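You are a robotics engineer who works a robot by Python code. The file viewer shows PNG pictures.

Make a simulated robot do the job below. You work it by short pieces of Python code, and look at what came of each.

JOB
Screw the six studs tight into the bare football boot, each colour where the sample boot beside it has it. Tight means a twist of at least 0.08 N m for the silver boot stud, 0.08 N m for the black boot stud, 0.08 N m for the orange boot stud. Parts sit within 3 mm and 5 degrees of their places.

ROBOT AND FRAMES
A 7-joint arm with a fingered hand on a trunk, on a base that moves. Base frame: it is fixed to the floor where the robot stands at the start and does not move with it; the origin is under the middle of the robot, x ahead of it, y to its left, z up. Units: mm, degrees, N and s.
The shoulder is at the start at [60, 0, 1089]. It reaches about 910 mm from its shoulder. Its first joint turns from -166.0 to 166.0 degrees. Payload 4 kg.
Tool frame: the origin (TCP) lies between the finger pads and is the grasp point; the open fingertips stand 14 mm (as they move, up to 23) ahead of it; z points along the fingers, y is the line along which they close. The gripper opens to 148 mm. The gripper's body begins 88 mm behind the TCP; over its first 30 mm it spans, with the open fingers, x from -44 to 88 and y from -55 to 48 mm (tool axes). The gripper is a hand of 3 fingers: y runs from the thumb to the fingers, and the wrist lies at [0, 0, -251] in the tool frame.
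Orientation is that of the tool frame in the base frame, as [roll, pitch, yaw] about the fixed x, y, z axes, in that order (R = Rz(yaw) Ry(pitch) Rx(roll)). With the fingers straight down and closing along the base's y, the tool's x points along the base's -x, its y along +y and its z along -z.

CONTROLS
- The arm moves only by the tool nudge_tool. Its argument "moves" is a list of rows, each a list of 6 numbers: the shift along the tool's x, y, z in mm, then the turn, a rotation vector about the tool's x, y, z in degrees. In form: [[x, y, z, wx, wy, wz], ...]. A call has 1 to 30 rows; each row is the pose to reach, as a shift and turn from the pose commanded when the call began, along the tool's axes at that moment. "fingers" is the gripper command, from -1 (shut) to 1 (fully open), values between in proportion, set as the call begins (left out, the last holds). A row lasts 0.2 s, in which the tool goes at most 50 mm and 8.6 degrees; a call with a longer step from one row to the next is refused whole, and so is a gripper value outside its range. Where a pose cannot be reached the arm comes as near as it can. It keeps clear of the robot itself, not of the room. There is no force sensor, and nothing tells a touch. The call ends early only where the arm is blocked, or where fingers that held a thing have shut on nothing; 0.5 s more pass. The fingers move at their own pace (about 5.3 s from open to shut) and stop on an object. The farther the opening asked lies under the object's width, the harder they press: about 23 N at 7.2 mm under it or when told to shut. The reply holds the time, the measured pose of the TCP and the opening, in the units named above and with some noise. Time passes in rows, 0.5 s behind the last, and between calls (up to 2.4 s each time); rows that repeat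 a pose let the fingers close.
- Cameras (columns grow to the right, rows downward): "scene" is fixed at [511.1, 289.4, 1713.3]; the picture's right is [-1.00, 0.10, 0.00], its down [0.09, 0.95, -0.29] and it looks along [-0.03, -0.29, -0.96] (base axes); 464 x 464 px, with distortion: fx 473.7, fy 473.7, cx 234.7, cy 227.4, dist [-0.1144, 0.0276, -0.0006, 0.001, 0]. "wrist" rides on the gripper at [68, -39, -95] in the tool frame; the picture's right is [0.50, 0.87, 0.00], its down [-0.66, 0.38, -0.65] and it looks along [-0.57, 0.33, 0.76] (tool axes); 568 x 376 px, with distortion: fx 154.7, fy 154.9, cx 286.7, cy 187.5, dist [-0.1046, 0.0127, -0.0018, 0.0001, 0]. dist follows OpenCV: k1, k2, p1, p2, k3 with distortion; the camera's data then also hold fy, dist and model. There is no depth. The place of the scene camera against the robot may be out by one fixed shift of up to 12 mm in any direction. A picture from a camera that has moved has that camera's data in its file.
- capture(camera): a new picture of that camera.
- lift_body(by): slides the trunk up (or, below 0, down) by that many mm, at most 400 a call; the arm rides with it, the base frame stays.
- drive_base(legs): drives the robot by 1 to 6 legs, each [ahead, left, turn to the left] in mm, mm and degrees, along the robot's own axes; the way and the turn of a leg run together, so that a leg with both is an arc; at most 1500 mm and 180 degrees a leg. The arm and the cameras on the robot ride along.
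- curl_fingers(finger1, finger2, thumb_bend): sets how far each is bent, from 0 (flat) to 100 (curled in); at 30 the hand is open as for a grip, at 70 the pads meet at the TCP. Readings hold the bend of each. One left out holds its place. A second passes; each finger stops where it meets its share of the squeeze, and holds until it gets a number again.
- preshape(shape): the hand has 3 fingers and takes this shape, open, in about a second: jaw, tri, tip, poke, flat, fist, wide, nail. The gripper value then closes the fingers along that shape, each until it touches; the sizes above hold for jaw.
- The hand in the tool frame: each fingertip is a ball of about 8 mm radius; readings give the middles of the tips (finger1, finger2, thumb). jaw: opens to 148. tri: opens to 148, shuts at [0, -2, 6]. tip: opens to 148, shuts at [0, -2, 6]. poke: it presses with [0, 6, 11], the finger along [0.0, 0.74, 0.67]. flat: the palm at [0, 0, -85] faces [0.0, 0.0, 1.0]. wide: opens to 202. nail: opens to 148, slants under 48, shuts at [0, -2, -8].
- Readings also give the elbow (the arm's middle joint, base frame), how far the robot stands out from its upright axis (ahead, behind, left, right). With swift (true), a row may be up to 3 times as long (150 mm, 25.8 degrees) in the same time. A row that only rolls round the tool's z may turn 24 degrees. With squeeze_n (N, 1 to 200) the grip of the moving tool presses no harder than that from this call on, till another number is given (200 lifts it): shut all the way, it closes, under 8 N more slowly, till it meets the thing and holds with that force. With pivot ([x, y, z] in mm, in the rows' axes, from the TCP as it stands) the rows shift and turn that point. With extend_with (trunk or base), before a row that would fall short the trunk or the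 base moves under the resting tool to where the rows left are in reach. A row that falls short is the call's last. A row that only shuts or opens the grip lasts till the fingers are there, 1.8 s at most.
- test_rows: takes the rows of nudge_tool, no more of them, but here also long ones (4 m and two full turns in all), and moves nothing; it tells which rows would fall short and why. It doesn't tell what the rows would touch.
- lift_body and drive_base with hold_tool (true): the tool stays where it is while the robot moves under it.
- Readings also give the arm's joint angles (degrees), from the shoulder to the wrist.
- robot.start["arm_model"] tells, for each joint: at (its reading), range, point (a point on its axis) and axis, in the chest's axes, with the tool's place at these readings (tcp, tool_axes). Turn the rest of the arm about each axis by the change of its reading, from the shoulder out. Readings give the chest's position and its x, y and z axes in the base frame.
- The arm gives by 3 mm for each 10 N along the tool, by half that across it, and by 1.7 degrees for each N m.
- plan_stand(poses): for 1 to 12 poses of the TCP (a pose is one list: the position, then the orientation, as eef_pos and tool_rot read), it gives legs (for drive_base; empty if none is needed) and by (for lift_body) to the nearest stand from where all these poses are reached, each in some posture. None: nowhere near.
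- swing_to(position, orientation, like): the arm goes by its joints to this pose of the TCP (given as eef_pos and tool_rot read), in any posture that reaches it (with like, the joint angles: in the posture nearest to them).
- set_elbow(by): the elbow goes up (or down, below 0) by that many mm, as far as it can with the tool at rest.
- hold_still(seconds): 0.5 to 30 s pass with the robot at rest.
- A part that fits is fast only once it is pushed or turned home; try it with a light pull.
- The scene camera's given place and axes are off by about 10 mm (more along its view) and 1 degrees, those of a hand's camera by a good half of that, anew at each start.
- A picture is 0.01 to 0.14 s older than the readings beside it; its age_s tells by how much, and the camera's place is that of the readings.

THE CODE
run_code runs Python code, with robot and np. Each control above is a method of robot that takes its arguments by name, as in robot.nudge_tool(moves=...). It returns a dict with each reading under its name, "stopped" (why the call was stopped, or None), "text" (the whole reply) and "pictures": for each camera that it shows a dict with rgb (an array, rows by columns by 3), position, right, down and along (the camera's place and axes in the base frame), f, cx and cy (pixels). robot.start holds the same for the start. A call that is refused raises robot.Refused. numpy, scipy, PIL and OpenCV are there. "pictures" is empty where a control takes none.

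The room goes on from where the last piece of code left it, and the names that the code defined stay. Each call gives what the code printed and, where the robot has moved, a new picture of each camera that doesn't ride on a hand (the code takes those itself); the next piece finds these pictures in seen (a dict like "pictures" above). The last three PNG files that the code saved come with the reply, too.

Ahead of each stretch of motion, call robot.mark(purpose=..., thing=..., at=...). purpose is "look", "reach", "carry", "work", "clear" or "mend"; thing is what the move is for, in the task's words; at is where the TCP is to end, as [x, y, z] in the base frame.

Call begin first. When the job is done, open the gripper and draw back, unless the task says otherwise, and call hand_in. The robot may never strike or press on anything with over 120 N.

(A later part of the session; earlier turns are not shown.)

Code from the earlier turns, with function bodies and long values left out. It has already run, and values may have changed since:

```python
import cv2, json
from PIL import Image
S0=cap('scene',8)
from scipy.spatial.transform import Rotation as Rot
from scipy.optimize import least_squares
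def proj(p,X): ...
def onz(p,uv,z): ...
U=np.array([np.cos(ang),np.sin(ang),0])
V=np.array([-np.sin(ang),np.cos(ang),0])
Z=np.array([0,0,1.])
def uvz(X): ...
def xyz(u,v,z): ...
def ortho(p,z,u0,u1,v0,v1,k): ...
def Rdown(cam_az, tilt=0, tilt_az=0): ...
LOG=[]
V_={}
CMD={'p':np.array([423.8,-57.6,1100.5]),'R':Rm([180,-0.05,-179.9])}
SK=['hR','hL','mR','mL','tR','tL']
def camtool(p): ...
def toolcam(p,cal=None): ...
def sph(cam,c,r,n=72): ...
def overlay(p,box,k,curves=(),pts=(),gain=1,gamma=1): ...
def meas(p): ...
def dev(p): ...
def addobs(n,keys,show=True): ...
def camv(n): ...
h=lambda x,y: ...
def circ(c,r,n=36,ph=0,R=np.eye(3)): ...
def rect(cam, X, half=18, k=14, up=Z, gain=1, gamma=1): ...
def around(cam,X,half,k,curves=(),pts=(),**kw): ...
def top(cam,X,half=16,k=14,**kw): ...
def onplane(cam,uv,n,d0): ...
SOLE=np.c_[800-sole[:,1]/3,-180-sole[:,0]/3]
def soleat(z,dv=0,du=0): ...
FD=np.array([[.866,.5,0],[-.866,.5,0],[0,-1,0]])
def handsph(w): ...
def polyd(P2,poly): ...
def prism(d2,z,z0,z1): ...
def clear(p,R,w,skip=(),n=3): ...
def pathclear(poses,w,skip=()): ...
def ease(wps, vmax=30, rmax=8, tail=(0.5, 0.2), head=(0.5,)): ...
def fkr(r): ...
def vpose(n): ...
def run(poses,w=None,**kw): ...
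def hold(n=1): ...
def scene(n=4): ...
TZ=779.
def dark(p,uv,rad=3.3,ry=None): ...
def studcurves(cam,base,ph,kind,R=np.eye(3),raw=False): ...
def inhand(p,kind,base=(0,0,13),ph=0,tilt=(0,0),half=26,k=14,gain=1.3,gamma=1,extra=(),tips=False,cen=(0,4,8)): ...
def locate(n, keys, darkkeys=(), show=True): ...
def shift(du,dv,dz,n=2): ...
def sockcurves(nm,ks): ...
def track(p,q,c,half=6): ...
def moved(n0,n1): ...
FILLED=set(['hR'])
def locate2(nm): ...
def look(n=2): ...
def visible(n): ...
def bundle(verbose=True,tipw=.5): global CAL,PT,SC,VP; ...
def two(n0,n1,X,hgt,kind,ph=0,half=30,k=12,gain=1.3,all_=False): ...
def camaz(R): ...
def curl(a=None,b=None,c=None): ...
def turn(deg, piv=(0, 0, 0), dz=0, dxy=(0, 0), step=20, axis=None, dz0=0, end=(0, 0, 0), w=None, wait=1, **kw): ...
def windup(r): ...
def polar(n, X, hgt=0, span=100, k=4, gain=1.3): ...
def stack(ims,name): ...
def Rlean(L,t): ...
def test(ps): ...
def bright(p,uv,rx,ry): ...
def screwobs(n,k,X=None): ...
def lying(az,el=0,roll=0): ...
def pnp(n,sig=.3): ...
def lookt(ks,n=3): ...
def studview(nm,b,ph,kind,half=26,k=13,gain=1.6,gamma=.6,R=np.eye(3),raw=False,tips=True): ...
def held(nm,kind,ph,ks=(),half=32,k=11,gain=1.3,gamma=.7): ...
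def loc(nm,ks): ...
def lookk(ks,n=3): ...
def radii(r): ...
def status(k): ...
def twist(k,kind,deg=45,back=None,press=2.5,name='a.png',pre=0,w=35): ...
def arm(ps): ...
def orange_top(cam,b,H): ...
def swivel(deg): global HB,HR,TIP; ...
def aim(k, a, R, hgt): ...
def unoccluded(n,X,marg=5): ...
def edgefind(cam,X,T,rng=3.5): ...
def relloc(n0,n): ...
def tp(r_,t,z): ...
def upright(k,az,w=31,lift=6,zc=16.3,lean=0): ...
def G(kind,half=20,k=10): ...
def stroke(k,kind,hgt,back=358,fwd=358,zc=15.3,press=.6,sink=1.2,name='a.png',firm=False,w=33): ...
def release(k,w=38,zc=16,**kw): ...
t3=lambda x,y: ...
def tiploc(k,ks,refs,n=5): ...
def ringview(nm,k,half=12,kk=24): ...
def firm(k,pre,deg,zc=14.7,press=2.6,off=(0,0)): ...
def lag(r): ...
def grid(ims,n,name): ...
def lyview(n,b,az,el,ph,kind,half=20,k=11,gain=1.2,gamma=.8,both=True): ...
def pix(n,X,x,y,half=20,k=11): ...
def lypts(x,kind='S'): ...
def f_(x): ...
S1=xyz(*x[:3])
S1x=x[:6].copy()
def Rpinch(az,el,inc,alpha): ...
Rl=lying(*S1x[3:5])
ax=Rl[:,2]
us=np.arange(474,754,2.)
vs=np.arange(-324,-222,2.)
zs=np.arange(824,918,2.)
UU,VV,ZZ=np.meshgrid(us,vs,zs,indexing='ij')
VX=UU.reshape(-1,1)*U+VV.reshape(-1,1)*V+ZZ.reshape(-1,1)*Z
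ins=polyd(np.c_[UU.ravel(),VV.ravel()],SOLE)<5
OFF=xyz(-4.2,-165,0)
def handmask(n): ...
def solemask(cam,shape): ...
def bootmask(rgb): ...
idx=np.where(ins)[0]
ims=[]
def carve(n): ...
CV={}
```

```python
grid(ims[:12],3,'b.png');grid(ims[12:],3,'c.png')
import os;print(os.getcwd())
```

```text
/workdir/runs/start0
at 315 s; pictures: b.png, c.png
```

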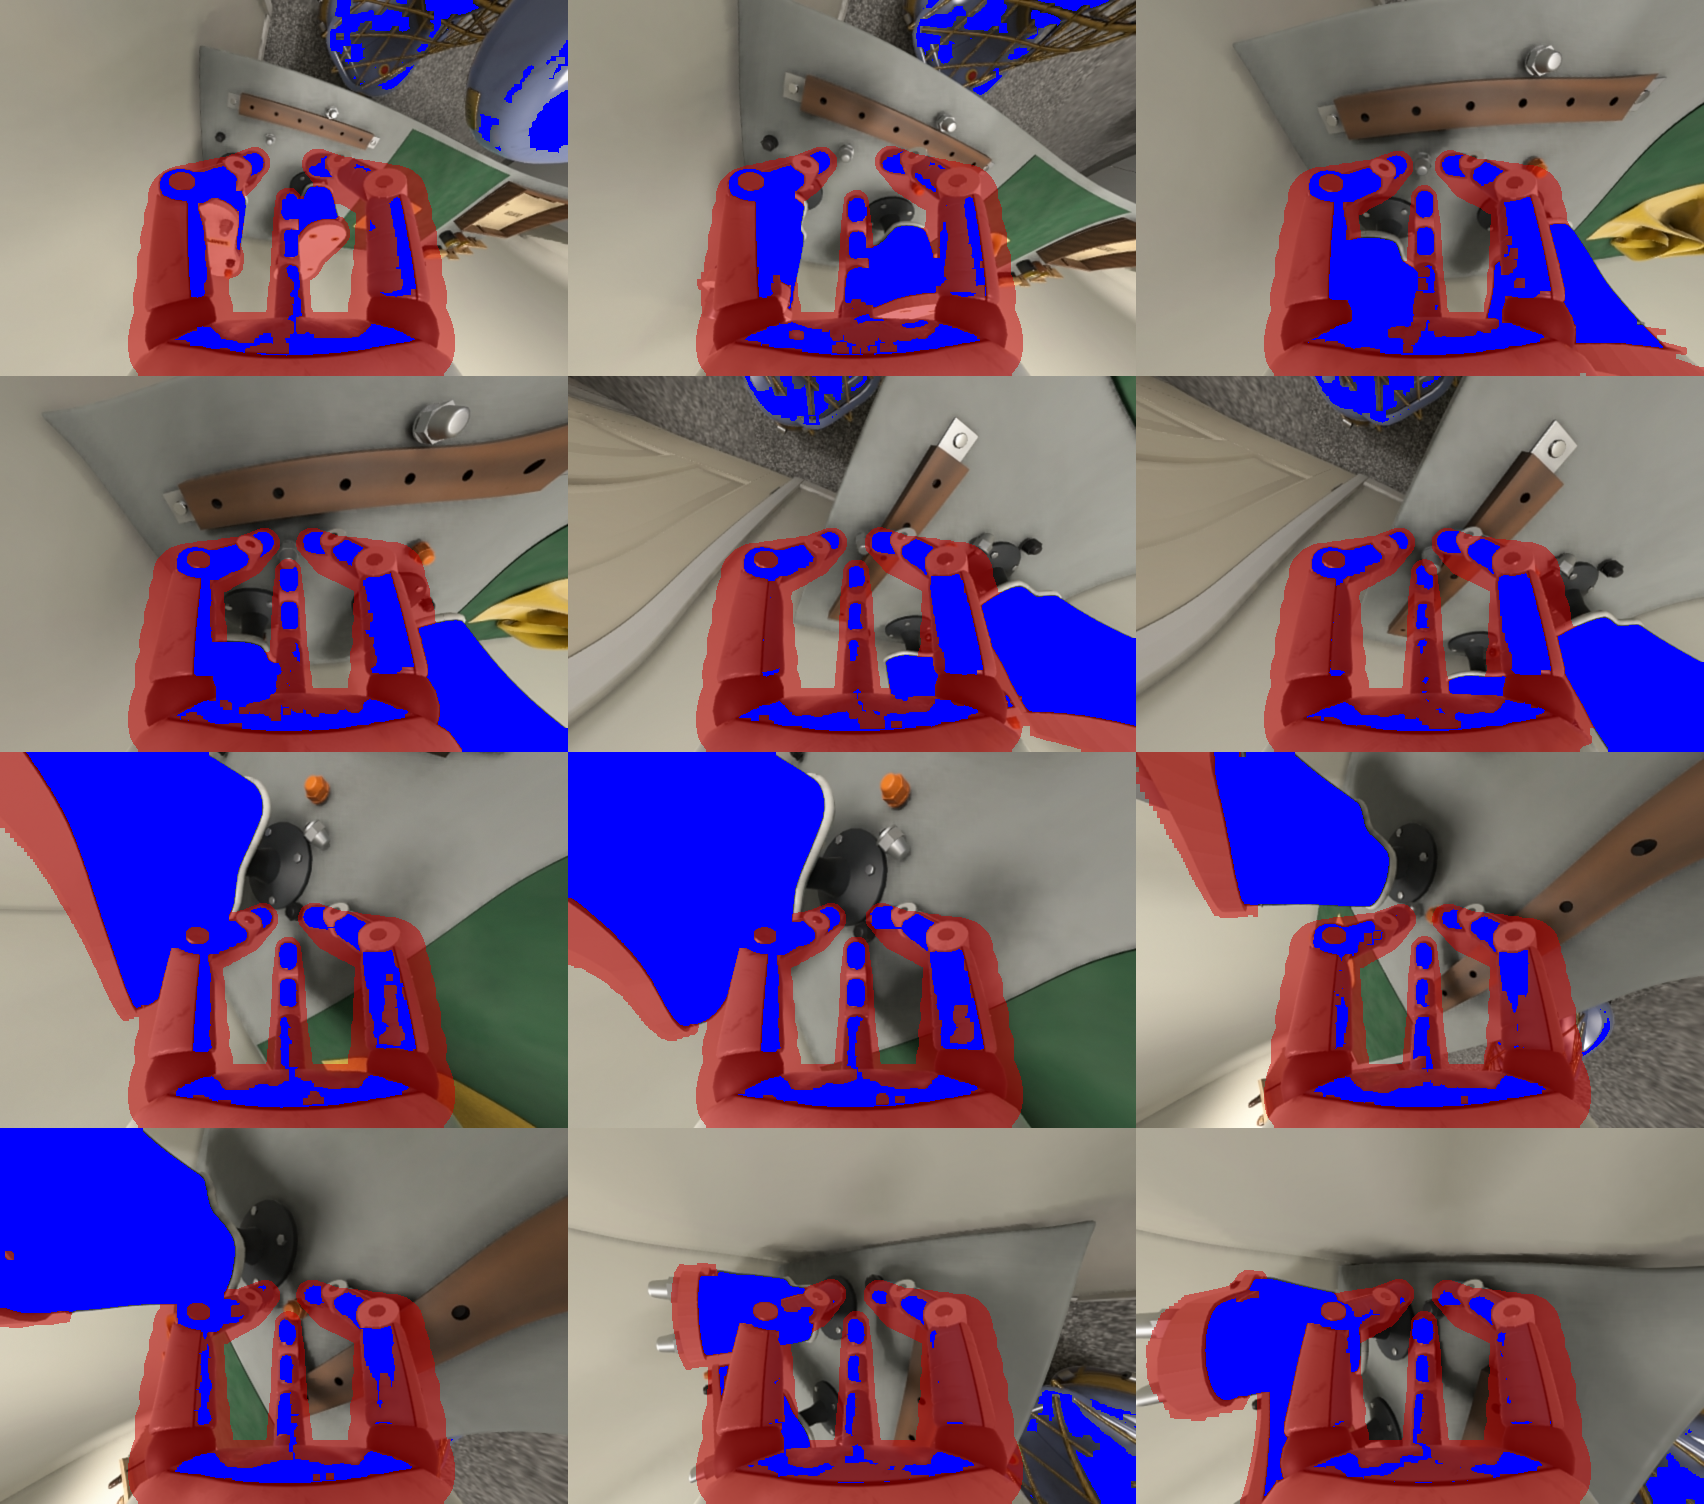

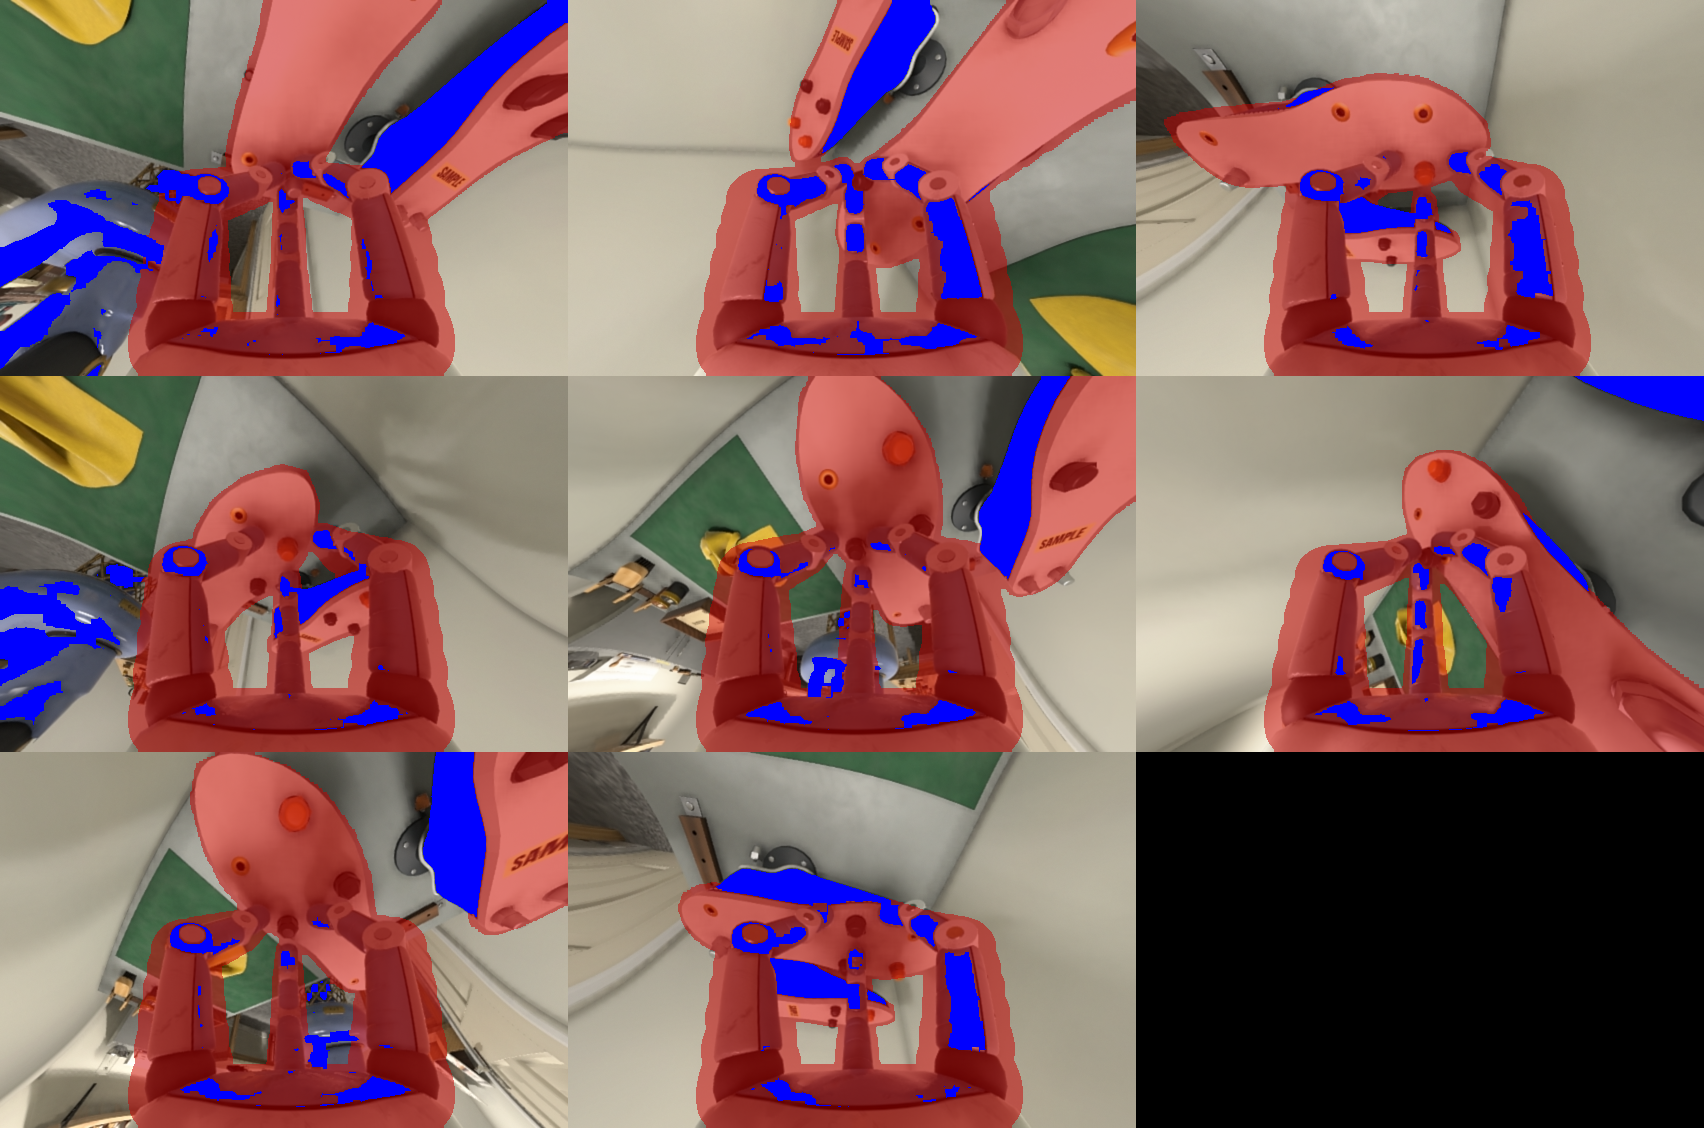

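```python
def hull():
    global OCC
    votes=sum(CV.values());OCC=(ins&(votes<=1)).reshape(UU.shape)
    for u in (480,484,490,500,520,540,560,580,590,596,604,612,620,640,660,700):
        i=int((u-474)/2);o=OCC[i];s=''
        for z in (836,842,848,856,866,880,900,914):
            j=np.where(o[:,int((z-824)/2)])[0];s+=' %d:'%z+('%d..%d'%(vs[j[0]]+270,vs[j[-1]]+270) if len(j) else '-').ljust(8)
        print(u,'low',zs[np.where(o.any(0))[0][0]] if o.any() else None,s)
hull()
a_=np.vstack([OCC.any(1).T[::-1],OCC[:,:,8].T[::-1],OCC[:,:,16].T[::-1]]).astype(np.uint8)*255
Image.fromarray(a_).resize((a_.shape[1]*6,a_.shape[0]*6),0).save('a.png')
```

```text
480 low 848.0  836:-        842:-        848:-2..0    856:-16..10  866:-16..10  880:-16..8   900:-16..10  914:-16..12 
484 low 846.0  836:-        842:-        848:-18..-8  856:-22..12  866:-22..14  880:-22..12  900:-22..12  914:-22..22 
490 low 840.0  836:-        842:-18..10  848:-24..20  856:-24..20  866:-28..18  880:-28..18  900:-28..16  914:-28..28 
500 low 838.0  836:-        842:-24..22  848:-26..24  856:-28..26  866:-30..26  880:-34..24  900:-34..24  914:-34..34 
520 low 834.0  836:-18..4   842:-24..22  848:-26..26  856:-36..26  866:-36..34  880:-36..34  900:-36..36  914:-36..36 
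540 low 832.0  836:-18..14  842:-24..22  848:-30..26  856:-36..28  866:-38..30  880:-38..34  900:-38..36  914:-38..38 
560 low 826.0  836:-26..26  842:-32..30  848:-34..30  856:-34..32  866:-34..32  880:-34..34  900:-34..38  914:-38..38 
580 low 824.0  836:-32..22  842:-32..28  848:-34..32  856:-34..32  866:-36..32  880:-38..34  900:-38..36  914:-38..36 
590 low 824.0  836:-32..12  842:-32..22  848:-34..26  856:-34..32  866:-36..34  880:-38..34  900:-38..34  914:-38..34 
596 low 824.0  836:-30..8   842:-32..14  848:-32..22  856:-34..30  866:-36..34  880:-38..34  900:-38..36  914:-40..34 
604 low 824.0  836:-30..6   842:-30..12  848:-34..16  856:-34..26  866:-36..34  880:-38..34  900:-38..36  914:-40..36 
612 low 824.0  836:-30..-4  842:-30..8   848:-32..14  856:-36..22  866:-36..30  880:-38..34  900:-40..36  914:-42..36 
620 low 824.0  836:-28..-10 842:-30..-4  848:-32..8   856:-38..14  866:-38..28  880:-38..36  900:-40..38  914:-44..38 
640 low 832.0  836:-28..-18 842:-30..-10 848:-32..-2  856:-34..6   866:-38..18  880:-38..34  900:-42..40  914:-50..42 
660 low 824.0  836:-26..-8  842:-30..-2  848:-30..2   856:-32..6   866:-38..10  880:-38..28  900:-40..42  914:-52..44 
700 low 824.0  836:-26..8   842:-28..10  848:-30..14  856:-30..16  866:-32..20  880:-40..24  900:-42..34  914:-46..38
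at 315 s; pictures: a.png
```

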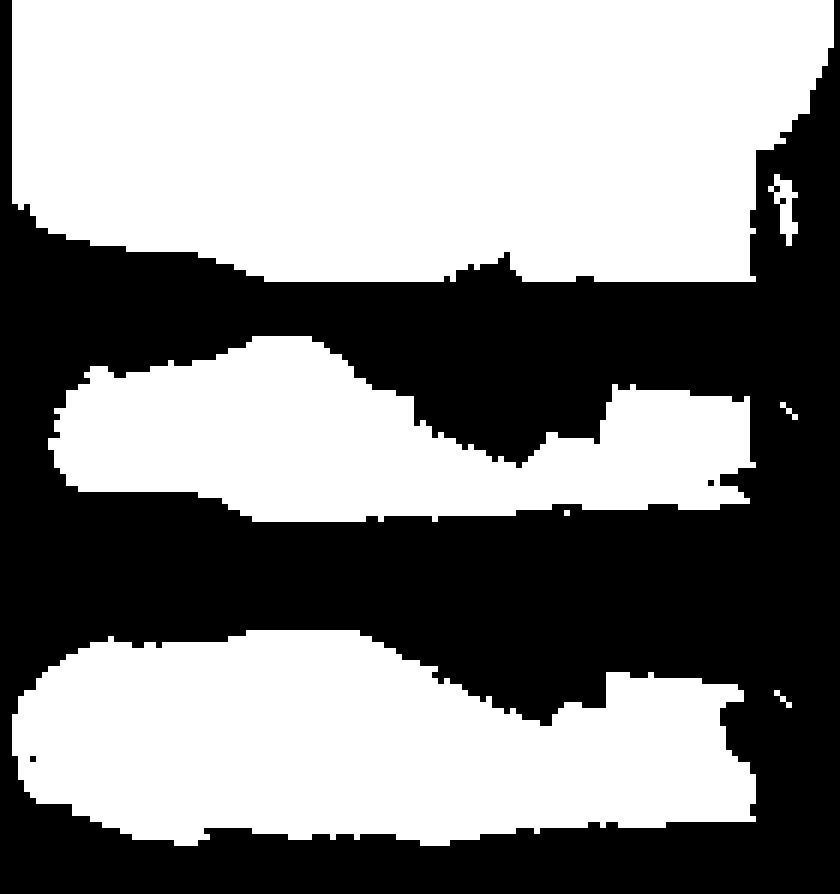

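```python
from scipy.interpolate import CubicSpline
from scipy.spatial import cKDTree
from scipy import ndimage as ndi
def collarpx(n):
    cam=camv(n) if n!='S' else S0c;rgb=cam['rgb'].astype(np.float32);bm=bootmask(rgb);ex=solemask(cam,bm.shape)
    if n!='S':ex|=handmask(n)
    g=rgb[...,:2].mean(2);d=cv2.distanceTransform(1-bm,cv2.DIST_L2,5);ds=cv2.GaussianBlur(d-cv2.distanceTransform(bm,cv2.DIST_L2,5),(0,0),2)
    gy,gx=np.gradient(ds);out=[]
    ys,xs=np.where((d>0)&(d<1.1)&(cv2.dilate(ex,np.ones((5,5),np.uint8))==0))
    for y,x in zip(ys,xs):
        if np.hypot(x-cam['cx'],y-cam['cy'])>178:continue
        nr=np.array([gx[y,x],gy[y,x]]);nr/=np.linalg.norm(nr)+1e-9;t=np.arange(-2,11,.25)
        pr=ndi.map_coordinates(g,[y+nr[1]*t,x+nr[0]*t],order=1,mode='nearest');j=pr[:32].argmax();bg=pr[j:].min()
        if pr[j]<bg*1.2:continue
        i0=np.argmax(pr>(pr[j]+pr[0])/2);i1=j+np.argmax(pr[j:]<(pr[j]+bg)/2);q=np.array([x,y])+nr*(t[i0]+t[i1])/2
        X=uvz(onz(cam,q,840))
        for b,o in enumerate((0*OFF,OFF)):
            Y=X-uvz(o)
            if 460<Y[0]<620 and -325<Y[1]<-215: out.append((*q,b,t[i1]-t[i0]))
    return np.array(out).reshape(-1,4)
S0c=dict(SC);S0c['rgb']=S0['rgb']
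CP={n:collarpx(n) for n in ('S','w0','w1','w3','w4','w5','w8','w9','w53','w54','w72','w73','w95','w96','w19','w18','w56','w90','w120','w107','w114','w13','w20','w60')}
print({n:len(c) for n,c in CP.items()})
TH=np.linspace(0,2*np.pi,400);KN=np.linspace(0,np.pi,11)
def collar(x):
    kk=np.r_[KN,2*np.pi-KN[-2::-1]];sy=lambda y:CubicSpline(kk,np.r_[y,y[-2::-1]],bc_type='periodic')(TH)
    rho=sy(x[:11]);z=sy(x[11:22]);a_=52*np.cos(TH)*rho;b_=27*np.sin(TH)*rho
    return np.c_[538.2+a_-.025*b_,-270.4+x[22]+b_+.025*a_,z]
def fc(x):
    C=collar(x);C=C[:,:1]*U+C[:,1:2]*V+C[:,2:]*Z;o=[]
    for n,c in CP.items():
        cam=camv(n)
        for b in (0,1):
            q=c[c[:,2]==b]
            if len(q):
                X=C+b*OFF;d,j=cKDTree(proj(cam,X)).query(q[:,:2]);o.append(d*np.linalg.norm(X[j]-cam['position'],axis=1)/cam['f'])
    return np.r_[np.concatenate(o),np.diff(x[:11],2)*40,np.diff(x[11:22],2)*.8,(x[:11]-1)*3,x[22]]
s_=least_squares(fc,np.r_[np.ones(11),np.full(11,840.),0],loss='cauchy',diff_step=1e-5,x_scale=np.r_[np.full(11,.03),np.ones(12)],max_nfev=60);CX=s_.x
print(np.median(np.abs(s_.fun)));print(collar(CX)[:201:10].round(1))
C=collar(CX);C3=C[:,:1]*U+C[:,1:2]*V+C[:,2:]*Z;ims=[]
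for n in ('w4','w8','w53','w72','w95','w56'):
    cam=camv(n);ims.append(overlay(cam,(140,0,500,330),2,[proj(cam,C3),proj(cam,C3+OFF)],gain=1.2,gamma=.7))
grid(ims,3,'b.png')
```

```text
{'S': 52, 'w0': 46, 'w1': 55, 'w3': 72, 'w4': 54, 'w5': 57, 'w8': 61, 'w9': 47, 'w53': 136, 'w54': 139, 'w72': 130, 'w73': 81, 'w95': 37, 'w96': 0, 'w19': 50, 'w18': 49, 'w56': 73, 'w90': 1, 'w120': 62, 'w107': 71, 'w114': 79, 'w13': 147, 'w20': 146, 'w60': 59}
0.5490922573815675
[[ 601.9 -269.7  831.3]
 [ 601.4 -264.5  833.3]
 [ 600.2 -259.2  837.2]
 [ 598.2 -253.8  840.3]
 [ 595.1 -248.1  842.1]
 [ 590.  -242.6  842.4]
 [ 582.2 -238.   841.9]
 [ 571.5 -235.4  841.4]
 [ 558.8 -236.   840.9]
 [ 546.6 -240.2  840.5]
 [ 537.3 -244.4  840.1]
 [ 529.3 -245.3  840. ]
 [ 519.8 -243.9  840.1]
 [ 508.1 -242.5  840.4]
 [ 496.8 -243.6  840.6]
 [ 489.9 -248.   840.3]
 [ 486.8 -253.6  839.9]
 [ 484.7 -258.8  839.8]
 [ 483.3 -263.7  840. ]
 [ 482.7 -268.4  840.2]
 [ 482.7 -272.9  840.2]]
code12:15: RuntimeWarning: invalid value encountered in cast
  T=lambda c:np.round(((np.array(c)-[x0,y0]+.5)*k-.5)*16).astype(np.int32)
at 315 s; pictures: none, as the robot has not moved
```

View /workdir/runs/start0/b.png

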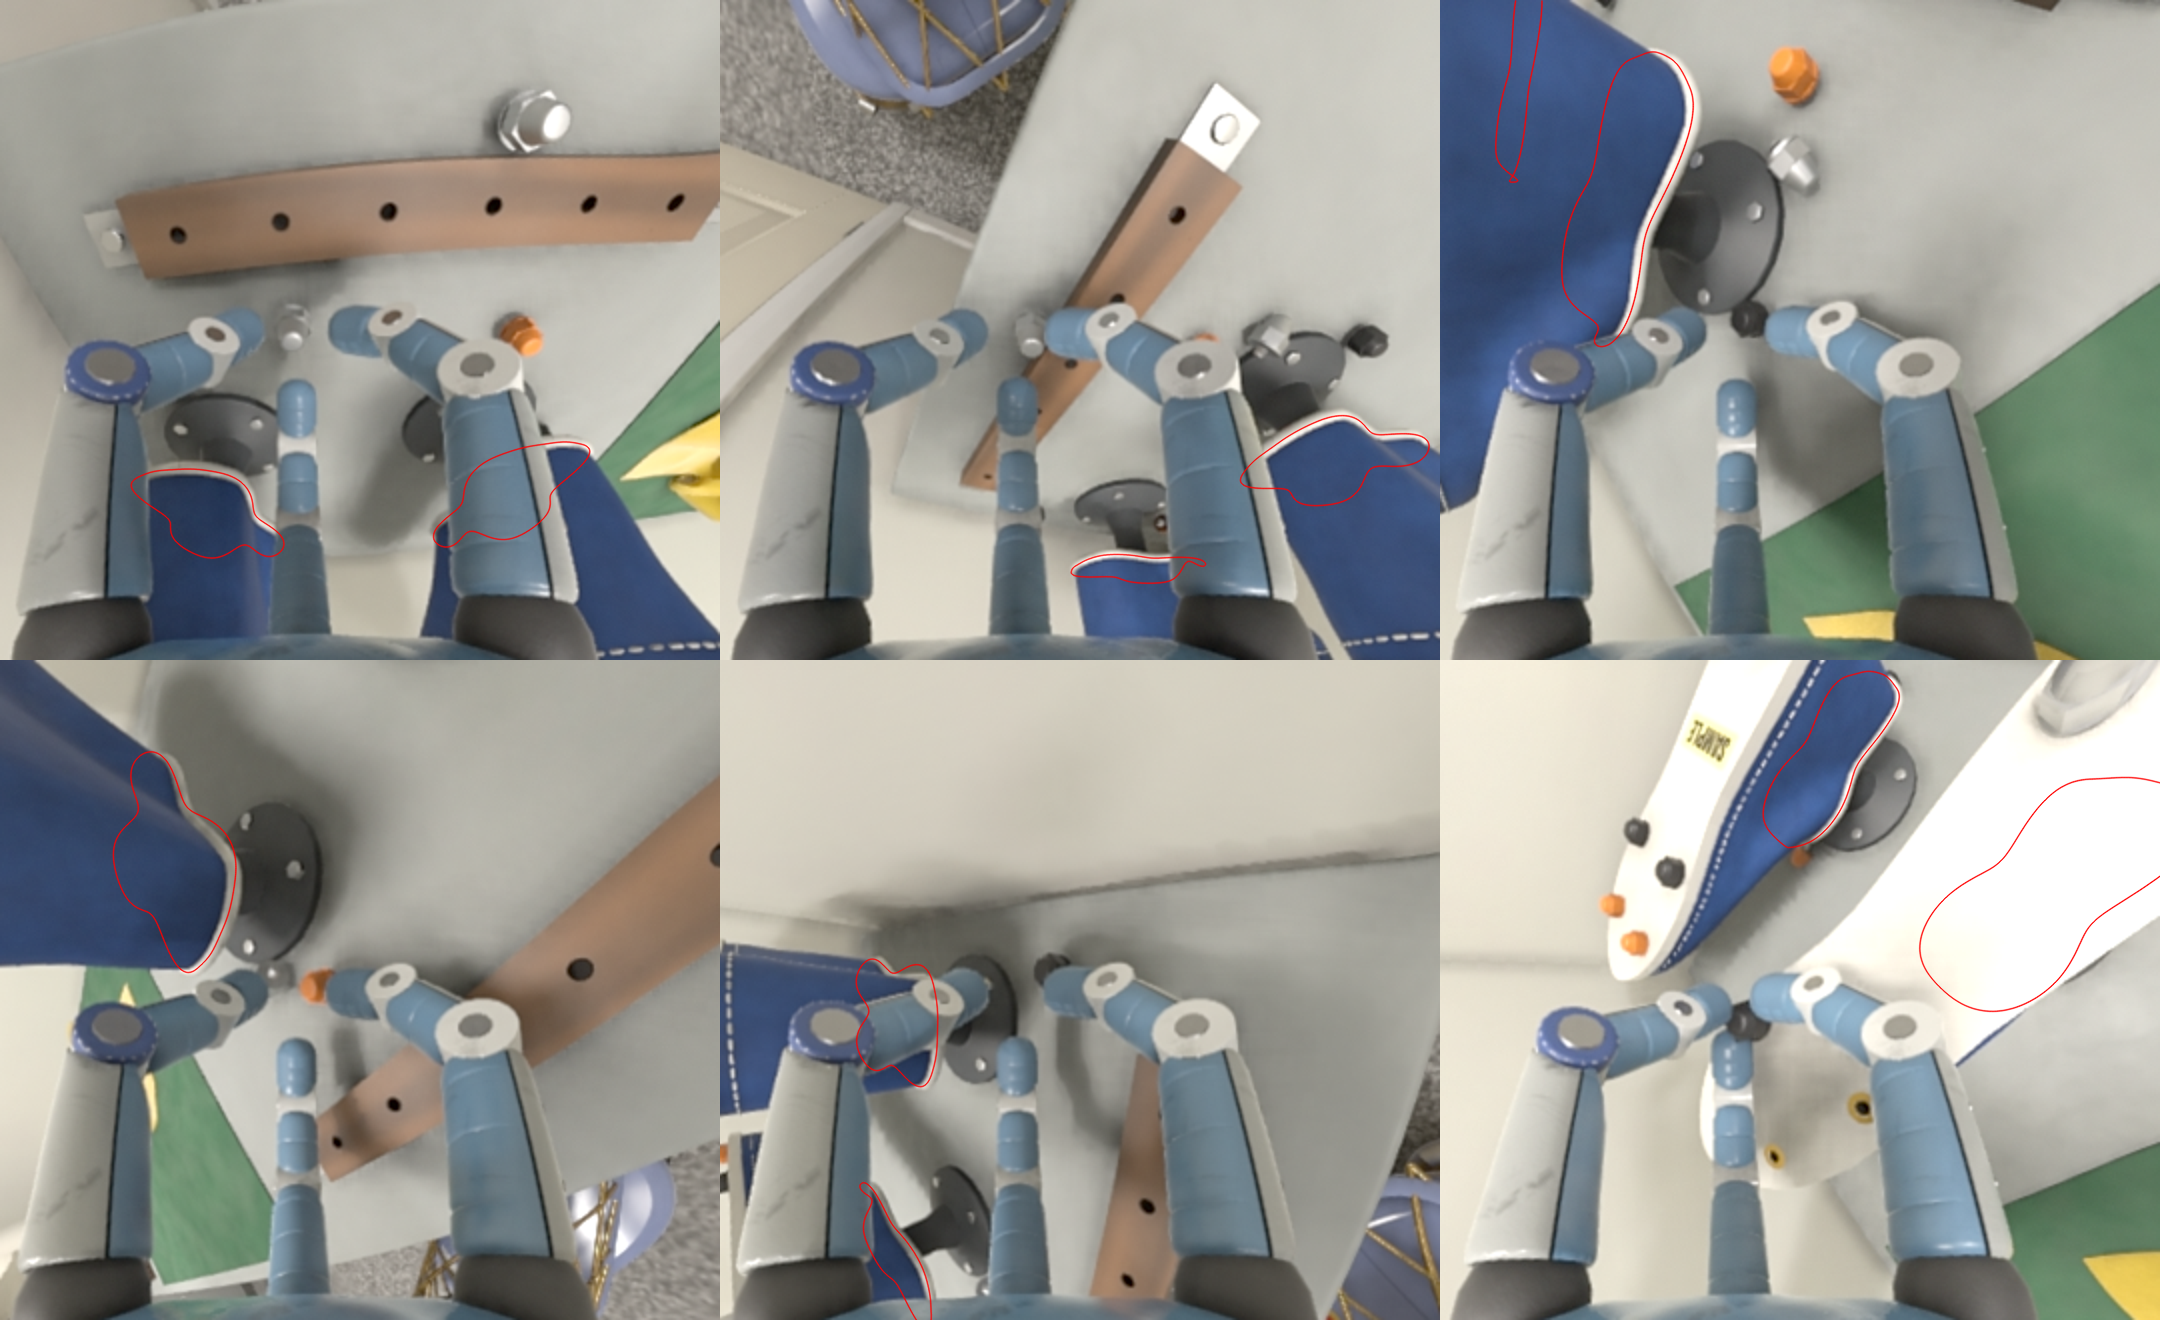

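```python
votes=sum(CV.values());O0=(ins&(votes<=0)).reshape(UU.shape);O1_=(ins&(votes<=1)).reshape(UU.shape)
for u in (560,580,590,596,604,612,620,630,640,660,680,700):
    i=int((u-474)/2);s=''
    for z in (840,846,852,858,866,874,882,890,900,912):
        j=np.where(O0[i][:,int((z-824)/2)])[0];j1=np.where(O1_[i][:,int((z-824)/2)])[0];vc=-271.5+.025*(u-538)
        s+=' %d:'%z+(('%d'%(vs[j[-1]]-vc) if len(j) else '-')+'/'+('%d'%(vs[j1[-1]]-vc) if len(j1) else '-')).ljust(6)
    print(u,s)
print(CX[22])
ims=[]
for n in ('w56','w19','w120','w107','w114','w113','w64','w20'):
    cam=camv(n);a_=ortho(cam,930.35,470,670,-420,-290,4).copy()
    for o in ((0,0),(-4.2,-165)):
        q=SOLE+o;cv2.polylines(a_,[np.c_[(-290-q[:,1])*4,(670-q[:,0])*4].round().astype(np.int32)],True,(255,0,0),1,cv2.LINE_AA)
    ims.append(Image.fromarray(a_))
grid(ims,4,'c.png')
```

```text
560  840:26/28  846:28/30  852:28/30  858:26/32  866:28/32  874:28/34  882:28/34  890:30/34  900:32/38  912:38/38 
580  840:26/26  846:30/30  852:32/32  858:32/32  866:32/32  874:32/34  882:30/34  890:32/34  900:32/36  912:34/36 
590  840:14/18  846:24/24  852:30/30  858:32/32  866:32/34  874:34/34  882:34/34  890:32/34  900:32/34  912:32/34 
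596  840:8/12   846:18/18  852:26/26  858:30/30  866:32/34  874:34/34  882:34/34  890:34/36  900:34/36  912:34/36 
604  840:3/9    846:11/15  852:17/19  858:25/27  866:33/33  874:33/33  882:33/33  890:33/35  900:35/35  912:33/35 
612  840:-6/-2  846:5/11   852:13/17  858:23/23  866:29/29  874:33/33  882:33/35  890:33/35  900:33/35  912:35/35 
620  840:-8/-4  846:1/3    852:7/9    858:13/17  866:27/27  874:33/33  882:33/35  890:35/37  900:35/37  912:37/37 
630  840:-12/-8 846:-6/-2  852:1/5    858:11/11  866:19/23  874:29/31  882:33/35  890:33/39  900:35/39  912:39/39 
640  840:-17/-13 846:-9/-7  852:-3/-1  858:4/6    866:16/16  874:24/26  882:30/32  890:32/36  900:34/38  912:38/40 
660  840:-27/-7 846:-19/-1 852:-9/2   858:-3/4   866:6/8    874:16/18  882:28/28  890:32/32  900:36/40  912:40/42 
680  840:-12/7  846:-8/11  852:-4/13  858:1/15   866:7/19   874:15/21  882:21/25  890:25/29  900:33/35  912:37/39 
700  840:-20/7  846:-12/9  852:-8/11  858:-4/13  866:0/17   874:7/19   882:13/23  890:19/27  900:25/31  912:35/35 
-0.9043234221716789
at 315 s; pictures: none, as the robot has not moved
```

View /workdir/runs/start0/c.png

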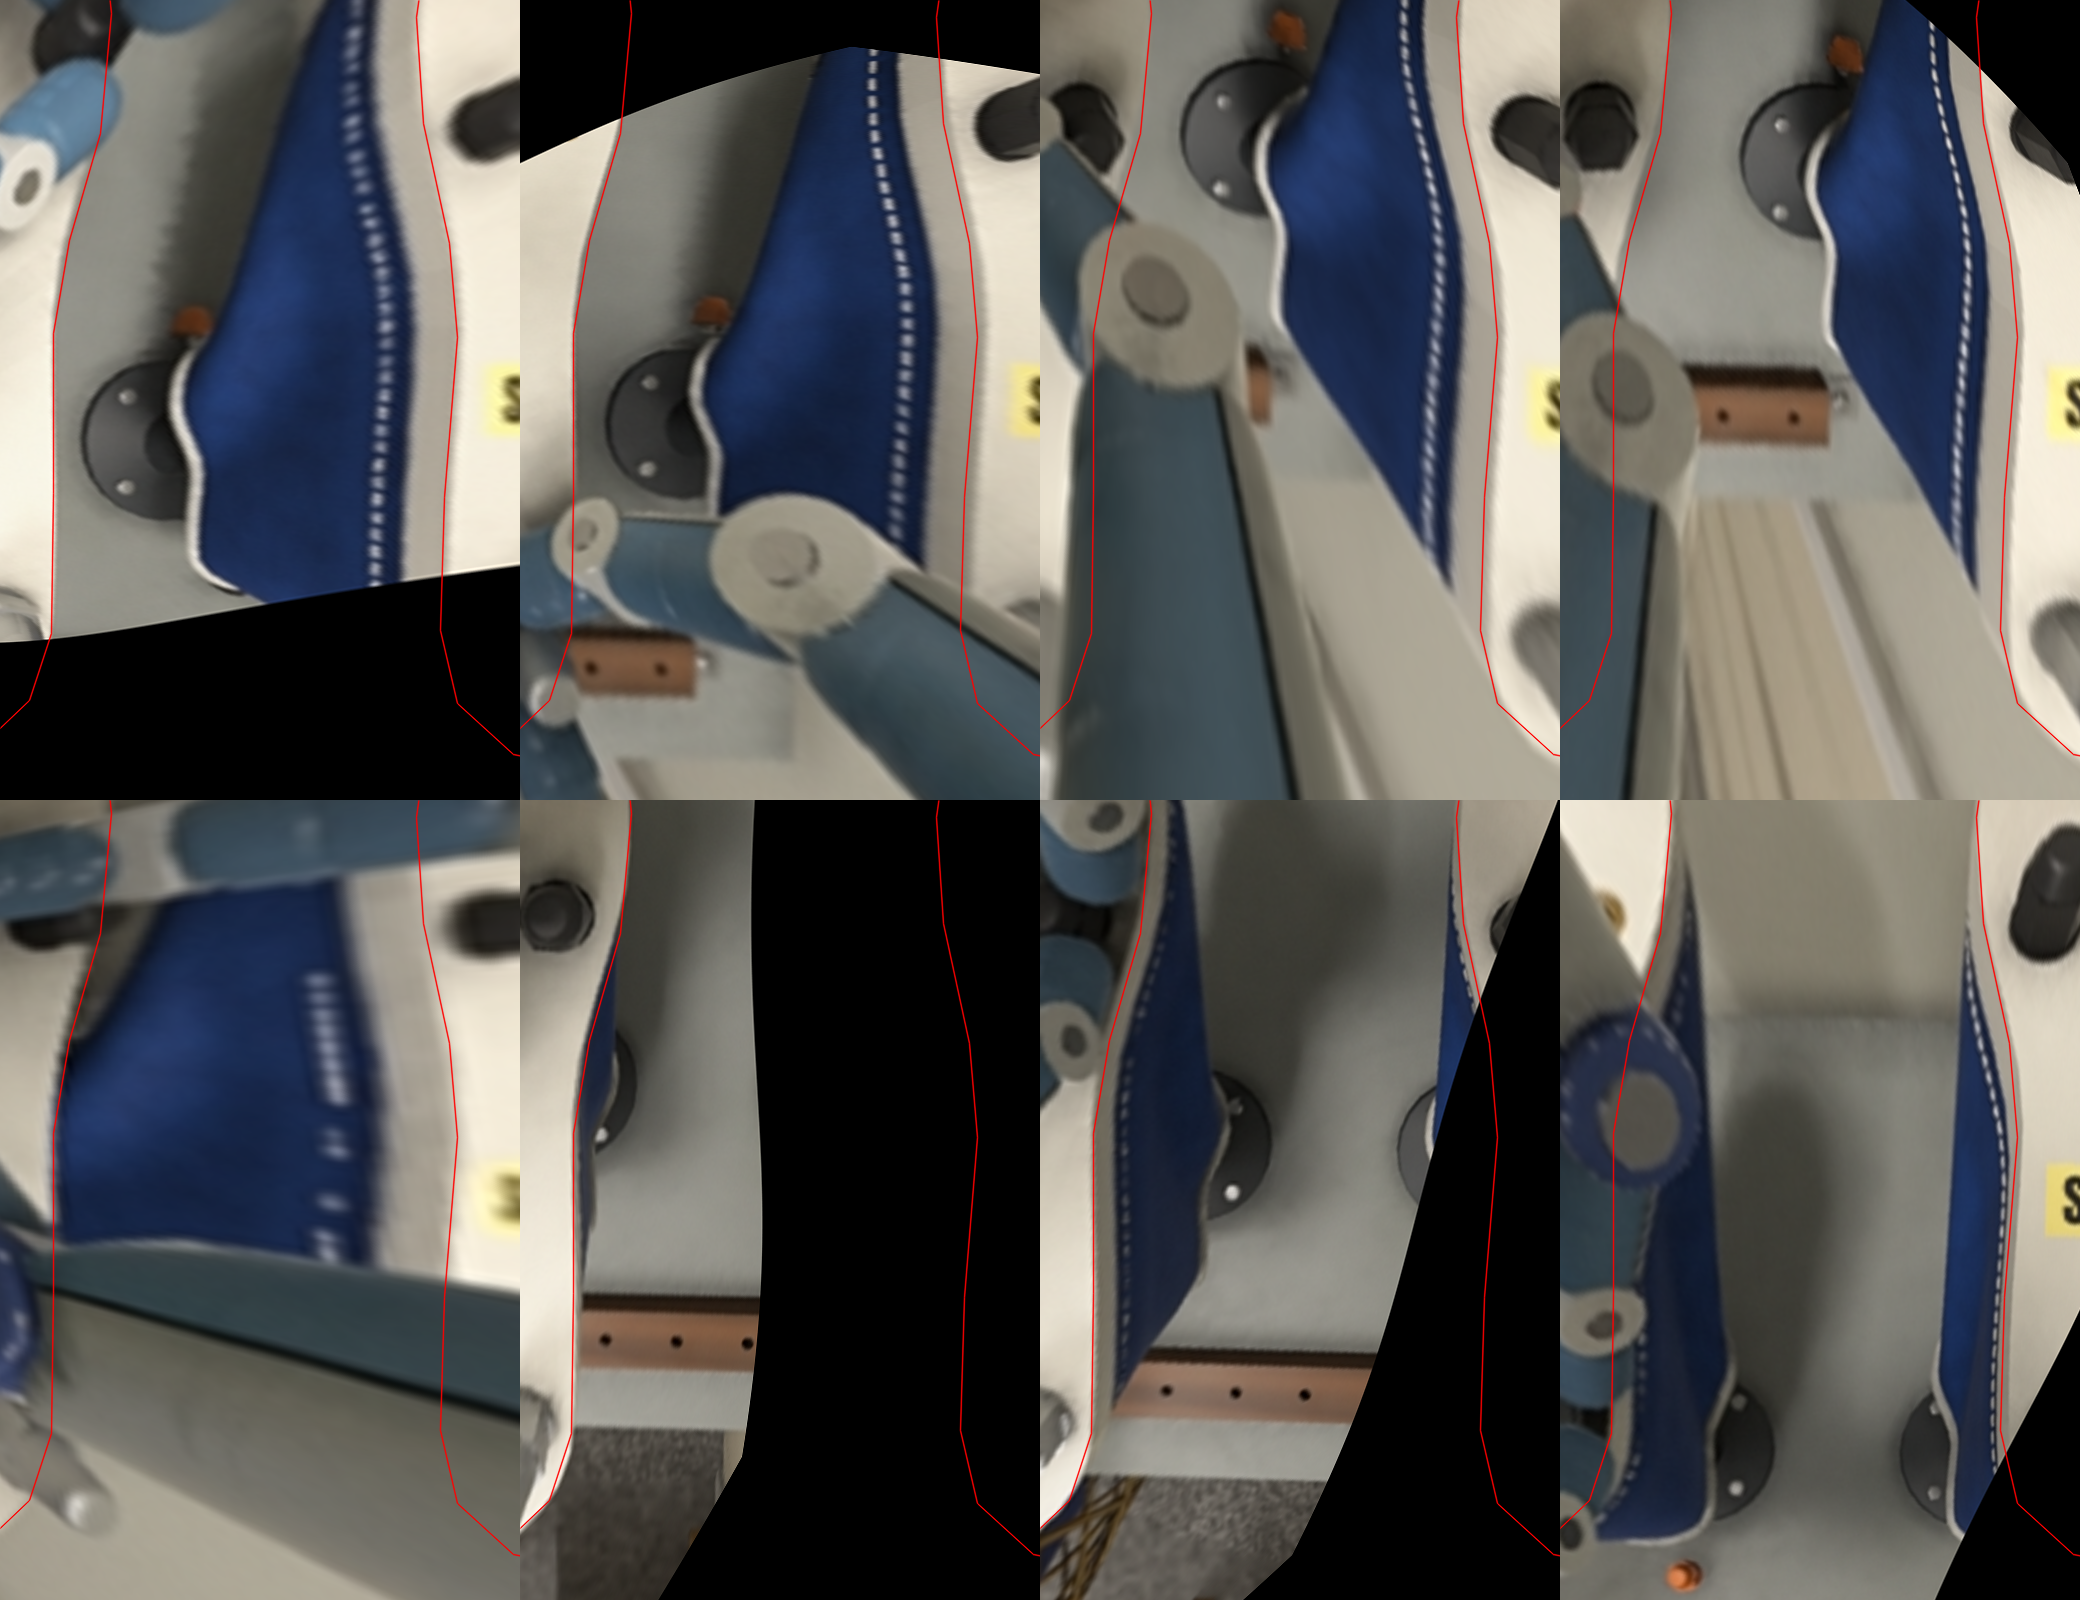

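```python
from scipy.interpolate import RegularGridInterpolator as RGI
from scipy.optimize import minimize
gu=np.arange(430,790,1.);gv=np.arange(-370,-175,1.);gz=np.arange(790,975,1.)
A_,B_=np.meshgrid(gu,gv,indexing='ij');P2=np.c_[A_.ravel(),B_.ravel()]
dS=polyd(P2,SOLE).reshape(A_.shape);dC=polyd(P2,collar(CX)[:-1:6,:2]).reshape(A_.shape)
tu=[560,580,590,596,604,612,620,630,640,660,680,700,750];tz=[840,846,852,858,866,874,882,890,900,915]
TAB=[[32,32,32,32,32,32,32,32,32,32],[30,31,32,32,32,32,32,32,32,32],[22,26,30,32,32,33,33,33,32,32],[14,20,26,30,32,33,33,33,33,33],[0,13,19,26,32,33,33,33,34,34],[-9,0,15,23,29,33,33,34,34,35],[-15,-8,5,16,26,32,34,35,36,37],[-20,-14,-5,9,21,29,33,35,36,39],[-25,-19,-11,0,16,25,31,34,36,40],[-35,-29,-22,-14,0,16,27,32,38,41],[-42,-36,-30,-22,-10,8,21,27,34,39],[-50,-44,-38,-30,-20,-6,14,22,29,36],[-80,-74,-68,-60,-50,-40,-30,-20,0,20]]
hw=RGI((tu,tz),np.array(TAB,float),bounds_error=False,fill_value=None)
OC=np.zeros((len(gu),len(gv),len(gz)),bool);lat=np.abs(B_-(-271+.005*(A_-538)))
for k_,z in enumerate(gz):
    if 914<=z<=930: OC[:,:,k_]=dS<0
    elif 840<=z<914:
        t=(z-840)/74;rear=((1-t)*dC+t*(dS+1)<0)&(A_<562)|(np.hypot(A_-565,lat)<32)
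        OC[:,:,k_]=rear|((A_>=562)&(lat<hw(np.c_[gu,0*gu+z])[:,None])&(dS<1))
    if 838<=z<=842: OC[:,:,k_]|=dC<2
SDF=np.where(OC,.5-ndi.distance_transform_edt(OC),ndi.distance_transform_edt(~OC)-.5).astype(np.float32);SDF=ndi.gaussian_filter(SDF,.8)
def bootd(X):
    Q=X-[gu[0],gv[0],gz[0]];Qc=np.clip(Q,0,np.array(SDF.shape)-1);return ndi.map_coordinates(SDF,Qc.T,order=1)+np.linalg.norm(Q-Qc,axis=1)
def fjoints(w):
    # w: opening 0..148 (jaw), up to 202 (wide); ('c',b): curl number 0..30
    if isinstance(w,tuple):
        t=w[1]/30;J=np.array([(37,-88),(37,-41),(37,-10),(37,15)])*(1-t)+t*fjoints(148);return J
    if w<=148: return np.array([(37,-88),(np.interp(w,[0,44,148],[50,55.5,62]),np.interp(w,[44,148],[-44,-47])),(np.interp(w,[0,44,148],[21,38.6,75]),-17.5),(8+w/2,6)])
    t=np.radians(18*(w-148)/54);J=fjoints(148)-[37,-88];return J@np.array([[np.cos(t),-np.sin(t)],[np.sin(t),np.cos(t)]])+[37,-88]
PALM=[];PN=[]
for z,rc,r_ in((-96,37,11.3),(-104,37,11.5),(-112,36,11.5),(-124,31,11),(-136,22,11),(-150,22,11),(-165,22,11),(-180,22,11),(-200,23,11),(-225,25,11),(-251,29,11)):
    for t in np.radians(np.arange(30,390,60)): PALM.append([rc*np.cos(t),rc*np.sin(t),z,r_]);PN.append('palm z%d'%z)
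    rr=rc*.866 if z>-130 else rc
    for t in np.radians(np.arange(0,360,60)): PALM.append([rr*np.cos(t),rr*np.sin(t),z,r_]);PN.append('palm z%d'%z)
PALM+=[[72,-42,-102,17],[55,-32,-122,8],[40,-23,-138,8]];PN+=['cam']*3;PALM=np.array(PALM,float)
TT=np.linspace(0,3,19);FR=np.interp(TT,[0,1,2,3],[11,11.5,10,8.3])
def hand2(ws):
    if not isinstance(ws,list):ws=[ws]*3
    S=[]
    for d,w in zip(FD,ws):
        J=fjoints(w);r_=np.interp(TT,range(4),J[:,0]);S.append(np.c_[r_*d[0],r_*d[1],np.interp(TT,range(4),J[:,1]),FR])
    return np.vstack(S+[PALM])
HN=['%s %.1f'%(f,t) for f in('f1','f2','th') for t in TT]+PN
RACKP=np.array([(380.5,-436),(411,-437),(417,-197),(386.5,-196)])
def dists(p,R,S):
    X=uvz(p+S[:,:3]@R.T);D={}
    for nm,o in(('bare',np.zeros(3)),('sample',np.array([-4.2,-165,0]))):
        D[nm]=bootd(X-o);rr=np.linalg.norm((X-o)[:,:2]-[538.3,-270.4],axis=1)
        D[nm+' stand']=np.minimum(prism(rr-44,X[:,2],TZ-9,787),prism(rr-15.5-np.clip(800-X[:,2],0,13)*.4,X[:,2],TZ,850))
    D['rack']=prism(polyd(X[:,:2],RACKP),X[:,2],TZ-9,792);D['table']=X[:,2]-TZ
    D['side wall']=X[:,1]-(-511-0.025*(X[:,0]-330));D['back wall']=806+0.025*(X[:,1]+521)-X[:,0]
    pts=[uvz(PT[k])[:2]+[-4.2,-165] for k in SK]+[uvz(PT[k])[:2] for k in FILLED]
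    D['studs']=prism(np.min(np.linalg.norm(X[:,None,:2]-np.array(pts),axis=2),1)-8.7,X[:,2],930,948)
    return {k:d-S[:,3] for k,d in D.items()}
def clear2(p,R,ws,n=5,skip=()):
    return sorted((round(float(d.min()),1),k,HN[d.argmin()]) for k,d in dists(p,R,hand2(ws)).items() if k not in skip)[:n]
def pathclear2(poses,ws,n=5,skip=(),start=True):
    pp=([(CMD['p'],CMD['R'])] if start else [])+list(poses);best={}
    for i,((a,Ra),(b,Rb)) in enumerate(zip(pp[:-1],pp[1:])):
        for t in(.33,.67,1):
            for c in clear2(a+(b-a)*t,Ra@Rot.from_rotvec(t*Rot.from_matrix(Ra.T@Rb).as_rotvec()).as_matrix(),ws,9,skip):
                if c[1] not in best or c<best[c[1]][:3]:best[c[1]]=c+(i,)
    return sorted(best.values())[:n]
def Rg3(cam,t,yaw,roll):
    return Rot.from_rotvec(-yaw*Z,degrees=True).as_matrix()@Rdown(cam+roll,t,180)
def best(target,fi,cam,t0,others,wmax=202):
    tg=xyz(*target)
    def pose(x):
        ws=list(others);ws[fi]=x[3]*3;S=hand2(ws);R=Rg3(cam,*x[:3]);return tg-R@S[fi*19+18,:3],R,ws,S
    def con(x):
        p,R,ws,S=pose(x);D=dists(p,R,S);D['table'][fi*19+15:fi*19+19]+=10;return np.min(list(D.values()),0)-x[4]
    s=minimize(lambda x:-x[4],[t0,5,0,min(wmax,190)/3,-10],constraints=dict(type='ineq',fun=con),bounds=[(-40,95),(-50,50),(-45,45),(20,wmax/3),(-50,8)],method='SLSQP',options=dict(eps=.05,maxiter=60))
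    p,R,ws,S=pose(s.x);print(target,'finger',fi,'cam',cam,'t,yaw,roll',s.x[:3].round(1),'w',round(s.x[3]*3),'clear',round(s.x[4],1),'tcp',uvz(p).round(1),clear2(p,R,ws));return p,R,ws
fl=('c',0)
for tgt in ((598,-450,803),(598,-465,795),(616,-458,789)):
    for fi,cam,t0 in ((2,180,65),(2,180,45),(0,0,75),(0,0,-10)):
        best(tgt,fi,cam,t0,[fl,fl,fl])
```

```text
(598, -450, 803) finger 2 cam 180 t,yaw,roll [ 94.1 -10.6 -45. ] w 66 clear -20.2 tcp [ 587.4 -441.2  842.2] [(-20.2, 'sample', 'palm z-96'), (-20.2, 'table', 'cam'), (-14.4, 'side wall', 'palm z-251'), (-14.3, 'sample stand', 'th 1.0'), (19.7, 'rack', 'palm z-180')]
(598, -450, 803) finger 2 cam 180 t,yaw,roll [63.6 16.4  1.7] w 202 clear -11.7 tcp [ 657.8 -367.7  843.7] [(-11.7, 'bare', 'palm z-180'), (-11.7, 'sample', 'th 0.8'), (-3.7, 'studs', 'palm z-180'), (15.7, 'table', 'th 3.0'), (16.9, 'bare stand', 'cam')]
(598, -450, 803) finger 0 cam 0 t,yaw,roll [ 85.1  11.9 -37.4] w 169 clear -3.0 tcp [ 618.1 -360.   814.9] [(-3.0, 'bare', 'palm z-112'), (-3.0, 'bare stand', 'palm z-96'), (-3.0, 'sample', 'cam'), (-3.0, 'table', 'f2 3.0'), (2.5, 'sample stand', 'f1 1.0')]
(598, -450, 803) finger 0 cam 0 t,yaw,roll [-40.    6.2  -5.2] w 201 clear -3.4 tcp [ 566.4 -347.6  823. ] [(-3.4, 'bare', 'palm z-112'), (-3.4, 'sample', 'f1 0.7'), (7.9, 'studs', 'palm z-112'), (10.5, 'table', 'th 3.0'), (12.0, 'bare stand', 'th 3.0')]
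(598, -465, 795) finger 2 cam 180 t,yaw,roll [61.9 16.8 17. ] w 202 clear -7.5 tcp [ 650.2 -369.9  810.7] [(-7.5, 'bare', 'palm z-180'), (-7.5, 'sample', 'th 0.5'), (-7.5, 'table', 'f1 3.0'), (10.5, 'studs', 'palm z-200'), (12.2, 'sample stand', 'th 2.2')]
(598, -465, 795) finger 2 cam 180 t,yaw,roll [63.3 20.8  4.7] w 202 clear -11.5 tcp [ 662.9 -384.4  830.9] [(-11.5, 'bare', 'palm z-200'), (-11.5, 'sample', 'th 0.5'), (-3.8, 'studs', 'palm z-200'), (6.6, 'table', 'cam'), (14.4, 'sample stand', 'th 2.3')]
(598, -465, 795) finger 0 cam 0 t,yaw,roll [ 84.6  15.3 -39.9] w 202 clear -4.6 tcp [ 640.1 -365.3  812.4] [(-4.6, 'bare', 'palm z-150'), (-4.6, 'bare stand', 'palm z-104'), (-4.6, 'sample', 'cam'), (-4.6, 'table', 'f2 3.0'), (3.2, 'sample stand', 'f1 1.8')]
(598, -465, 795) finger 0 cam 0 t,yaw,roll [-40.   -5.8  -9.4] w 202 clear -3.9 tcp [ 550.5 -367.4  810. ] [(-3.9, 'sample', 'palm z-104'), (-3.9, 'table', 'th 3.0'), (7.1, 'bare', 'palm z-165'), (13.1, 'studs', 'palm z-150'), (17.7, 'bare stand', 'th 3.0')]
(616, -458, 789) finger 2 cam 180 t,yaw,roll [60.4 11.7 12.4] w 202 clear -4.9 tcp [ 663.6 -361.9  811.5] [(-4.9, 'bare', 'palm z-200'), (-4.9, 'sample', 'th 0.5'), (-4.9, 'table', 'cam'), (7.3, 'studs', 'palm z-200'), (19.5, 'sample stand', 'th 1.8')]
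(616, -458, 789) finger 2 cam 180 t,yaw,roll [46.2 20.1  5.5] w 202 clear -0.2 tcp [ 687.9 -378.9  813. ] [(-0.2, 'bare', 'palm z-180'), (-0.2, 'sample', 'palm z-96'), (-0.2, 'table', 'f1 3.0'), (2.0, 'studs', 'palm z-225'), (28.2, 'sample stand', 'th 2.2')]
(616, -458, 789) finger 0 cam 0 t,yaw,roll [ 84.5  11.9 -41.9] w 201 clear -6.1 tcp [ 651.8 -357.   810.1] [(-6.1, 'bare', 'palm z-165'), (-6.1, 'sample', 'cam'), (-6.1, 'table', 'f2 3.0'), (-5.9, 'bare stand', 'palm z-104'), (2.8, 'rack', 'palm z-251')]
(616, -458, 789) finger 0 cam 0 t,yaw,roll [-40.  -11.3  -3.9] w 202 clear -1.8 tcp [ 553.  -370.9  810.2] [(-1.8, 'sample', 'palm z-104'), (-1.8, 'table', 'th 3.0'), (1.9, 'bare', 'palm z-165'), (11.5, 'studs', 'palm z-165'), (18.3, 'bare stand', 'th 2.8')]
at 315 s; pictures: none, as the robot has not moved
```

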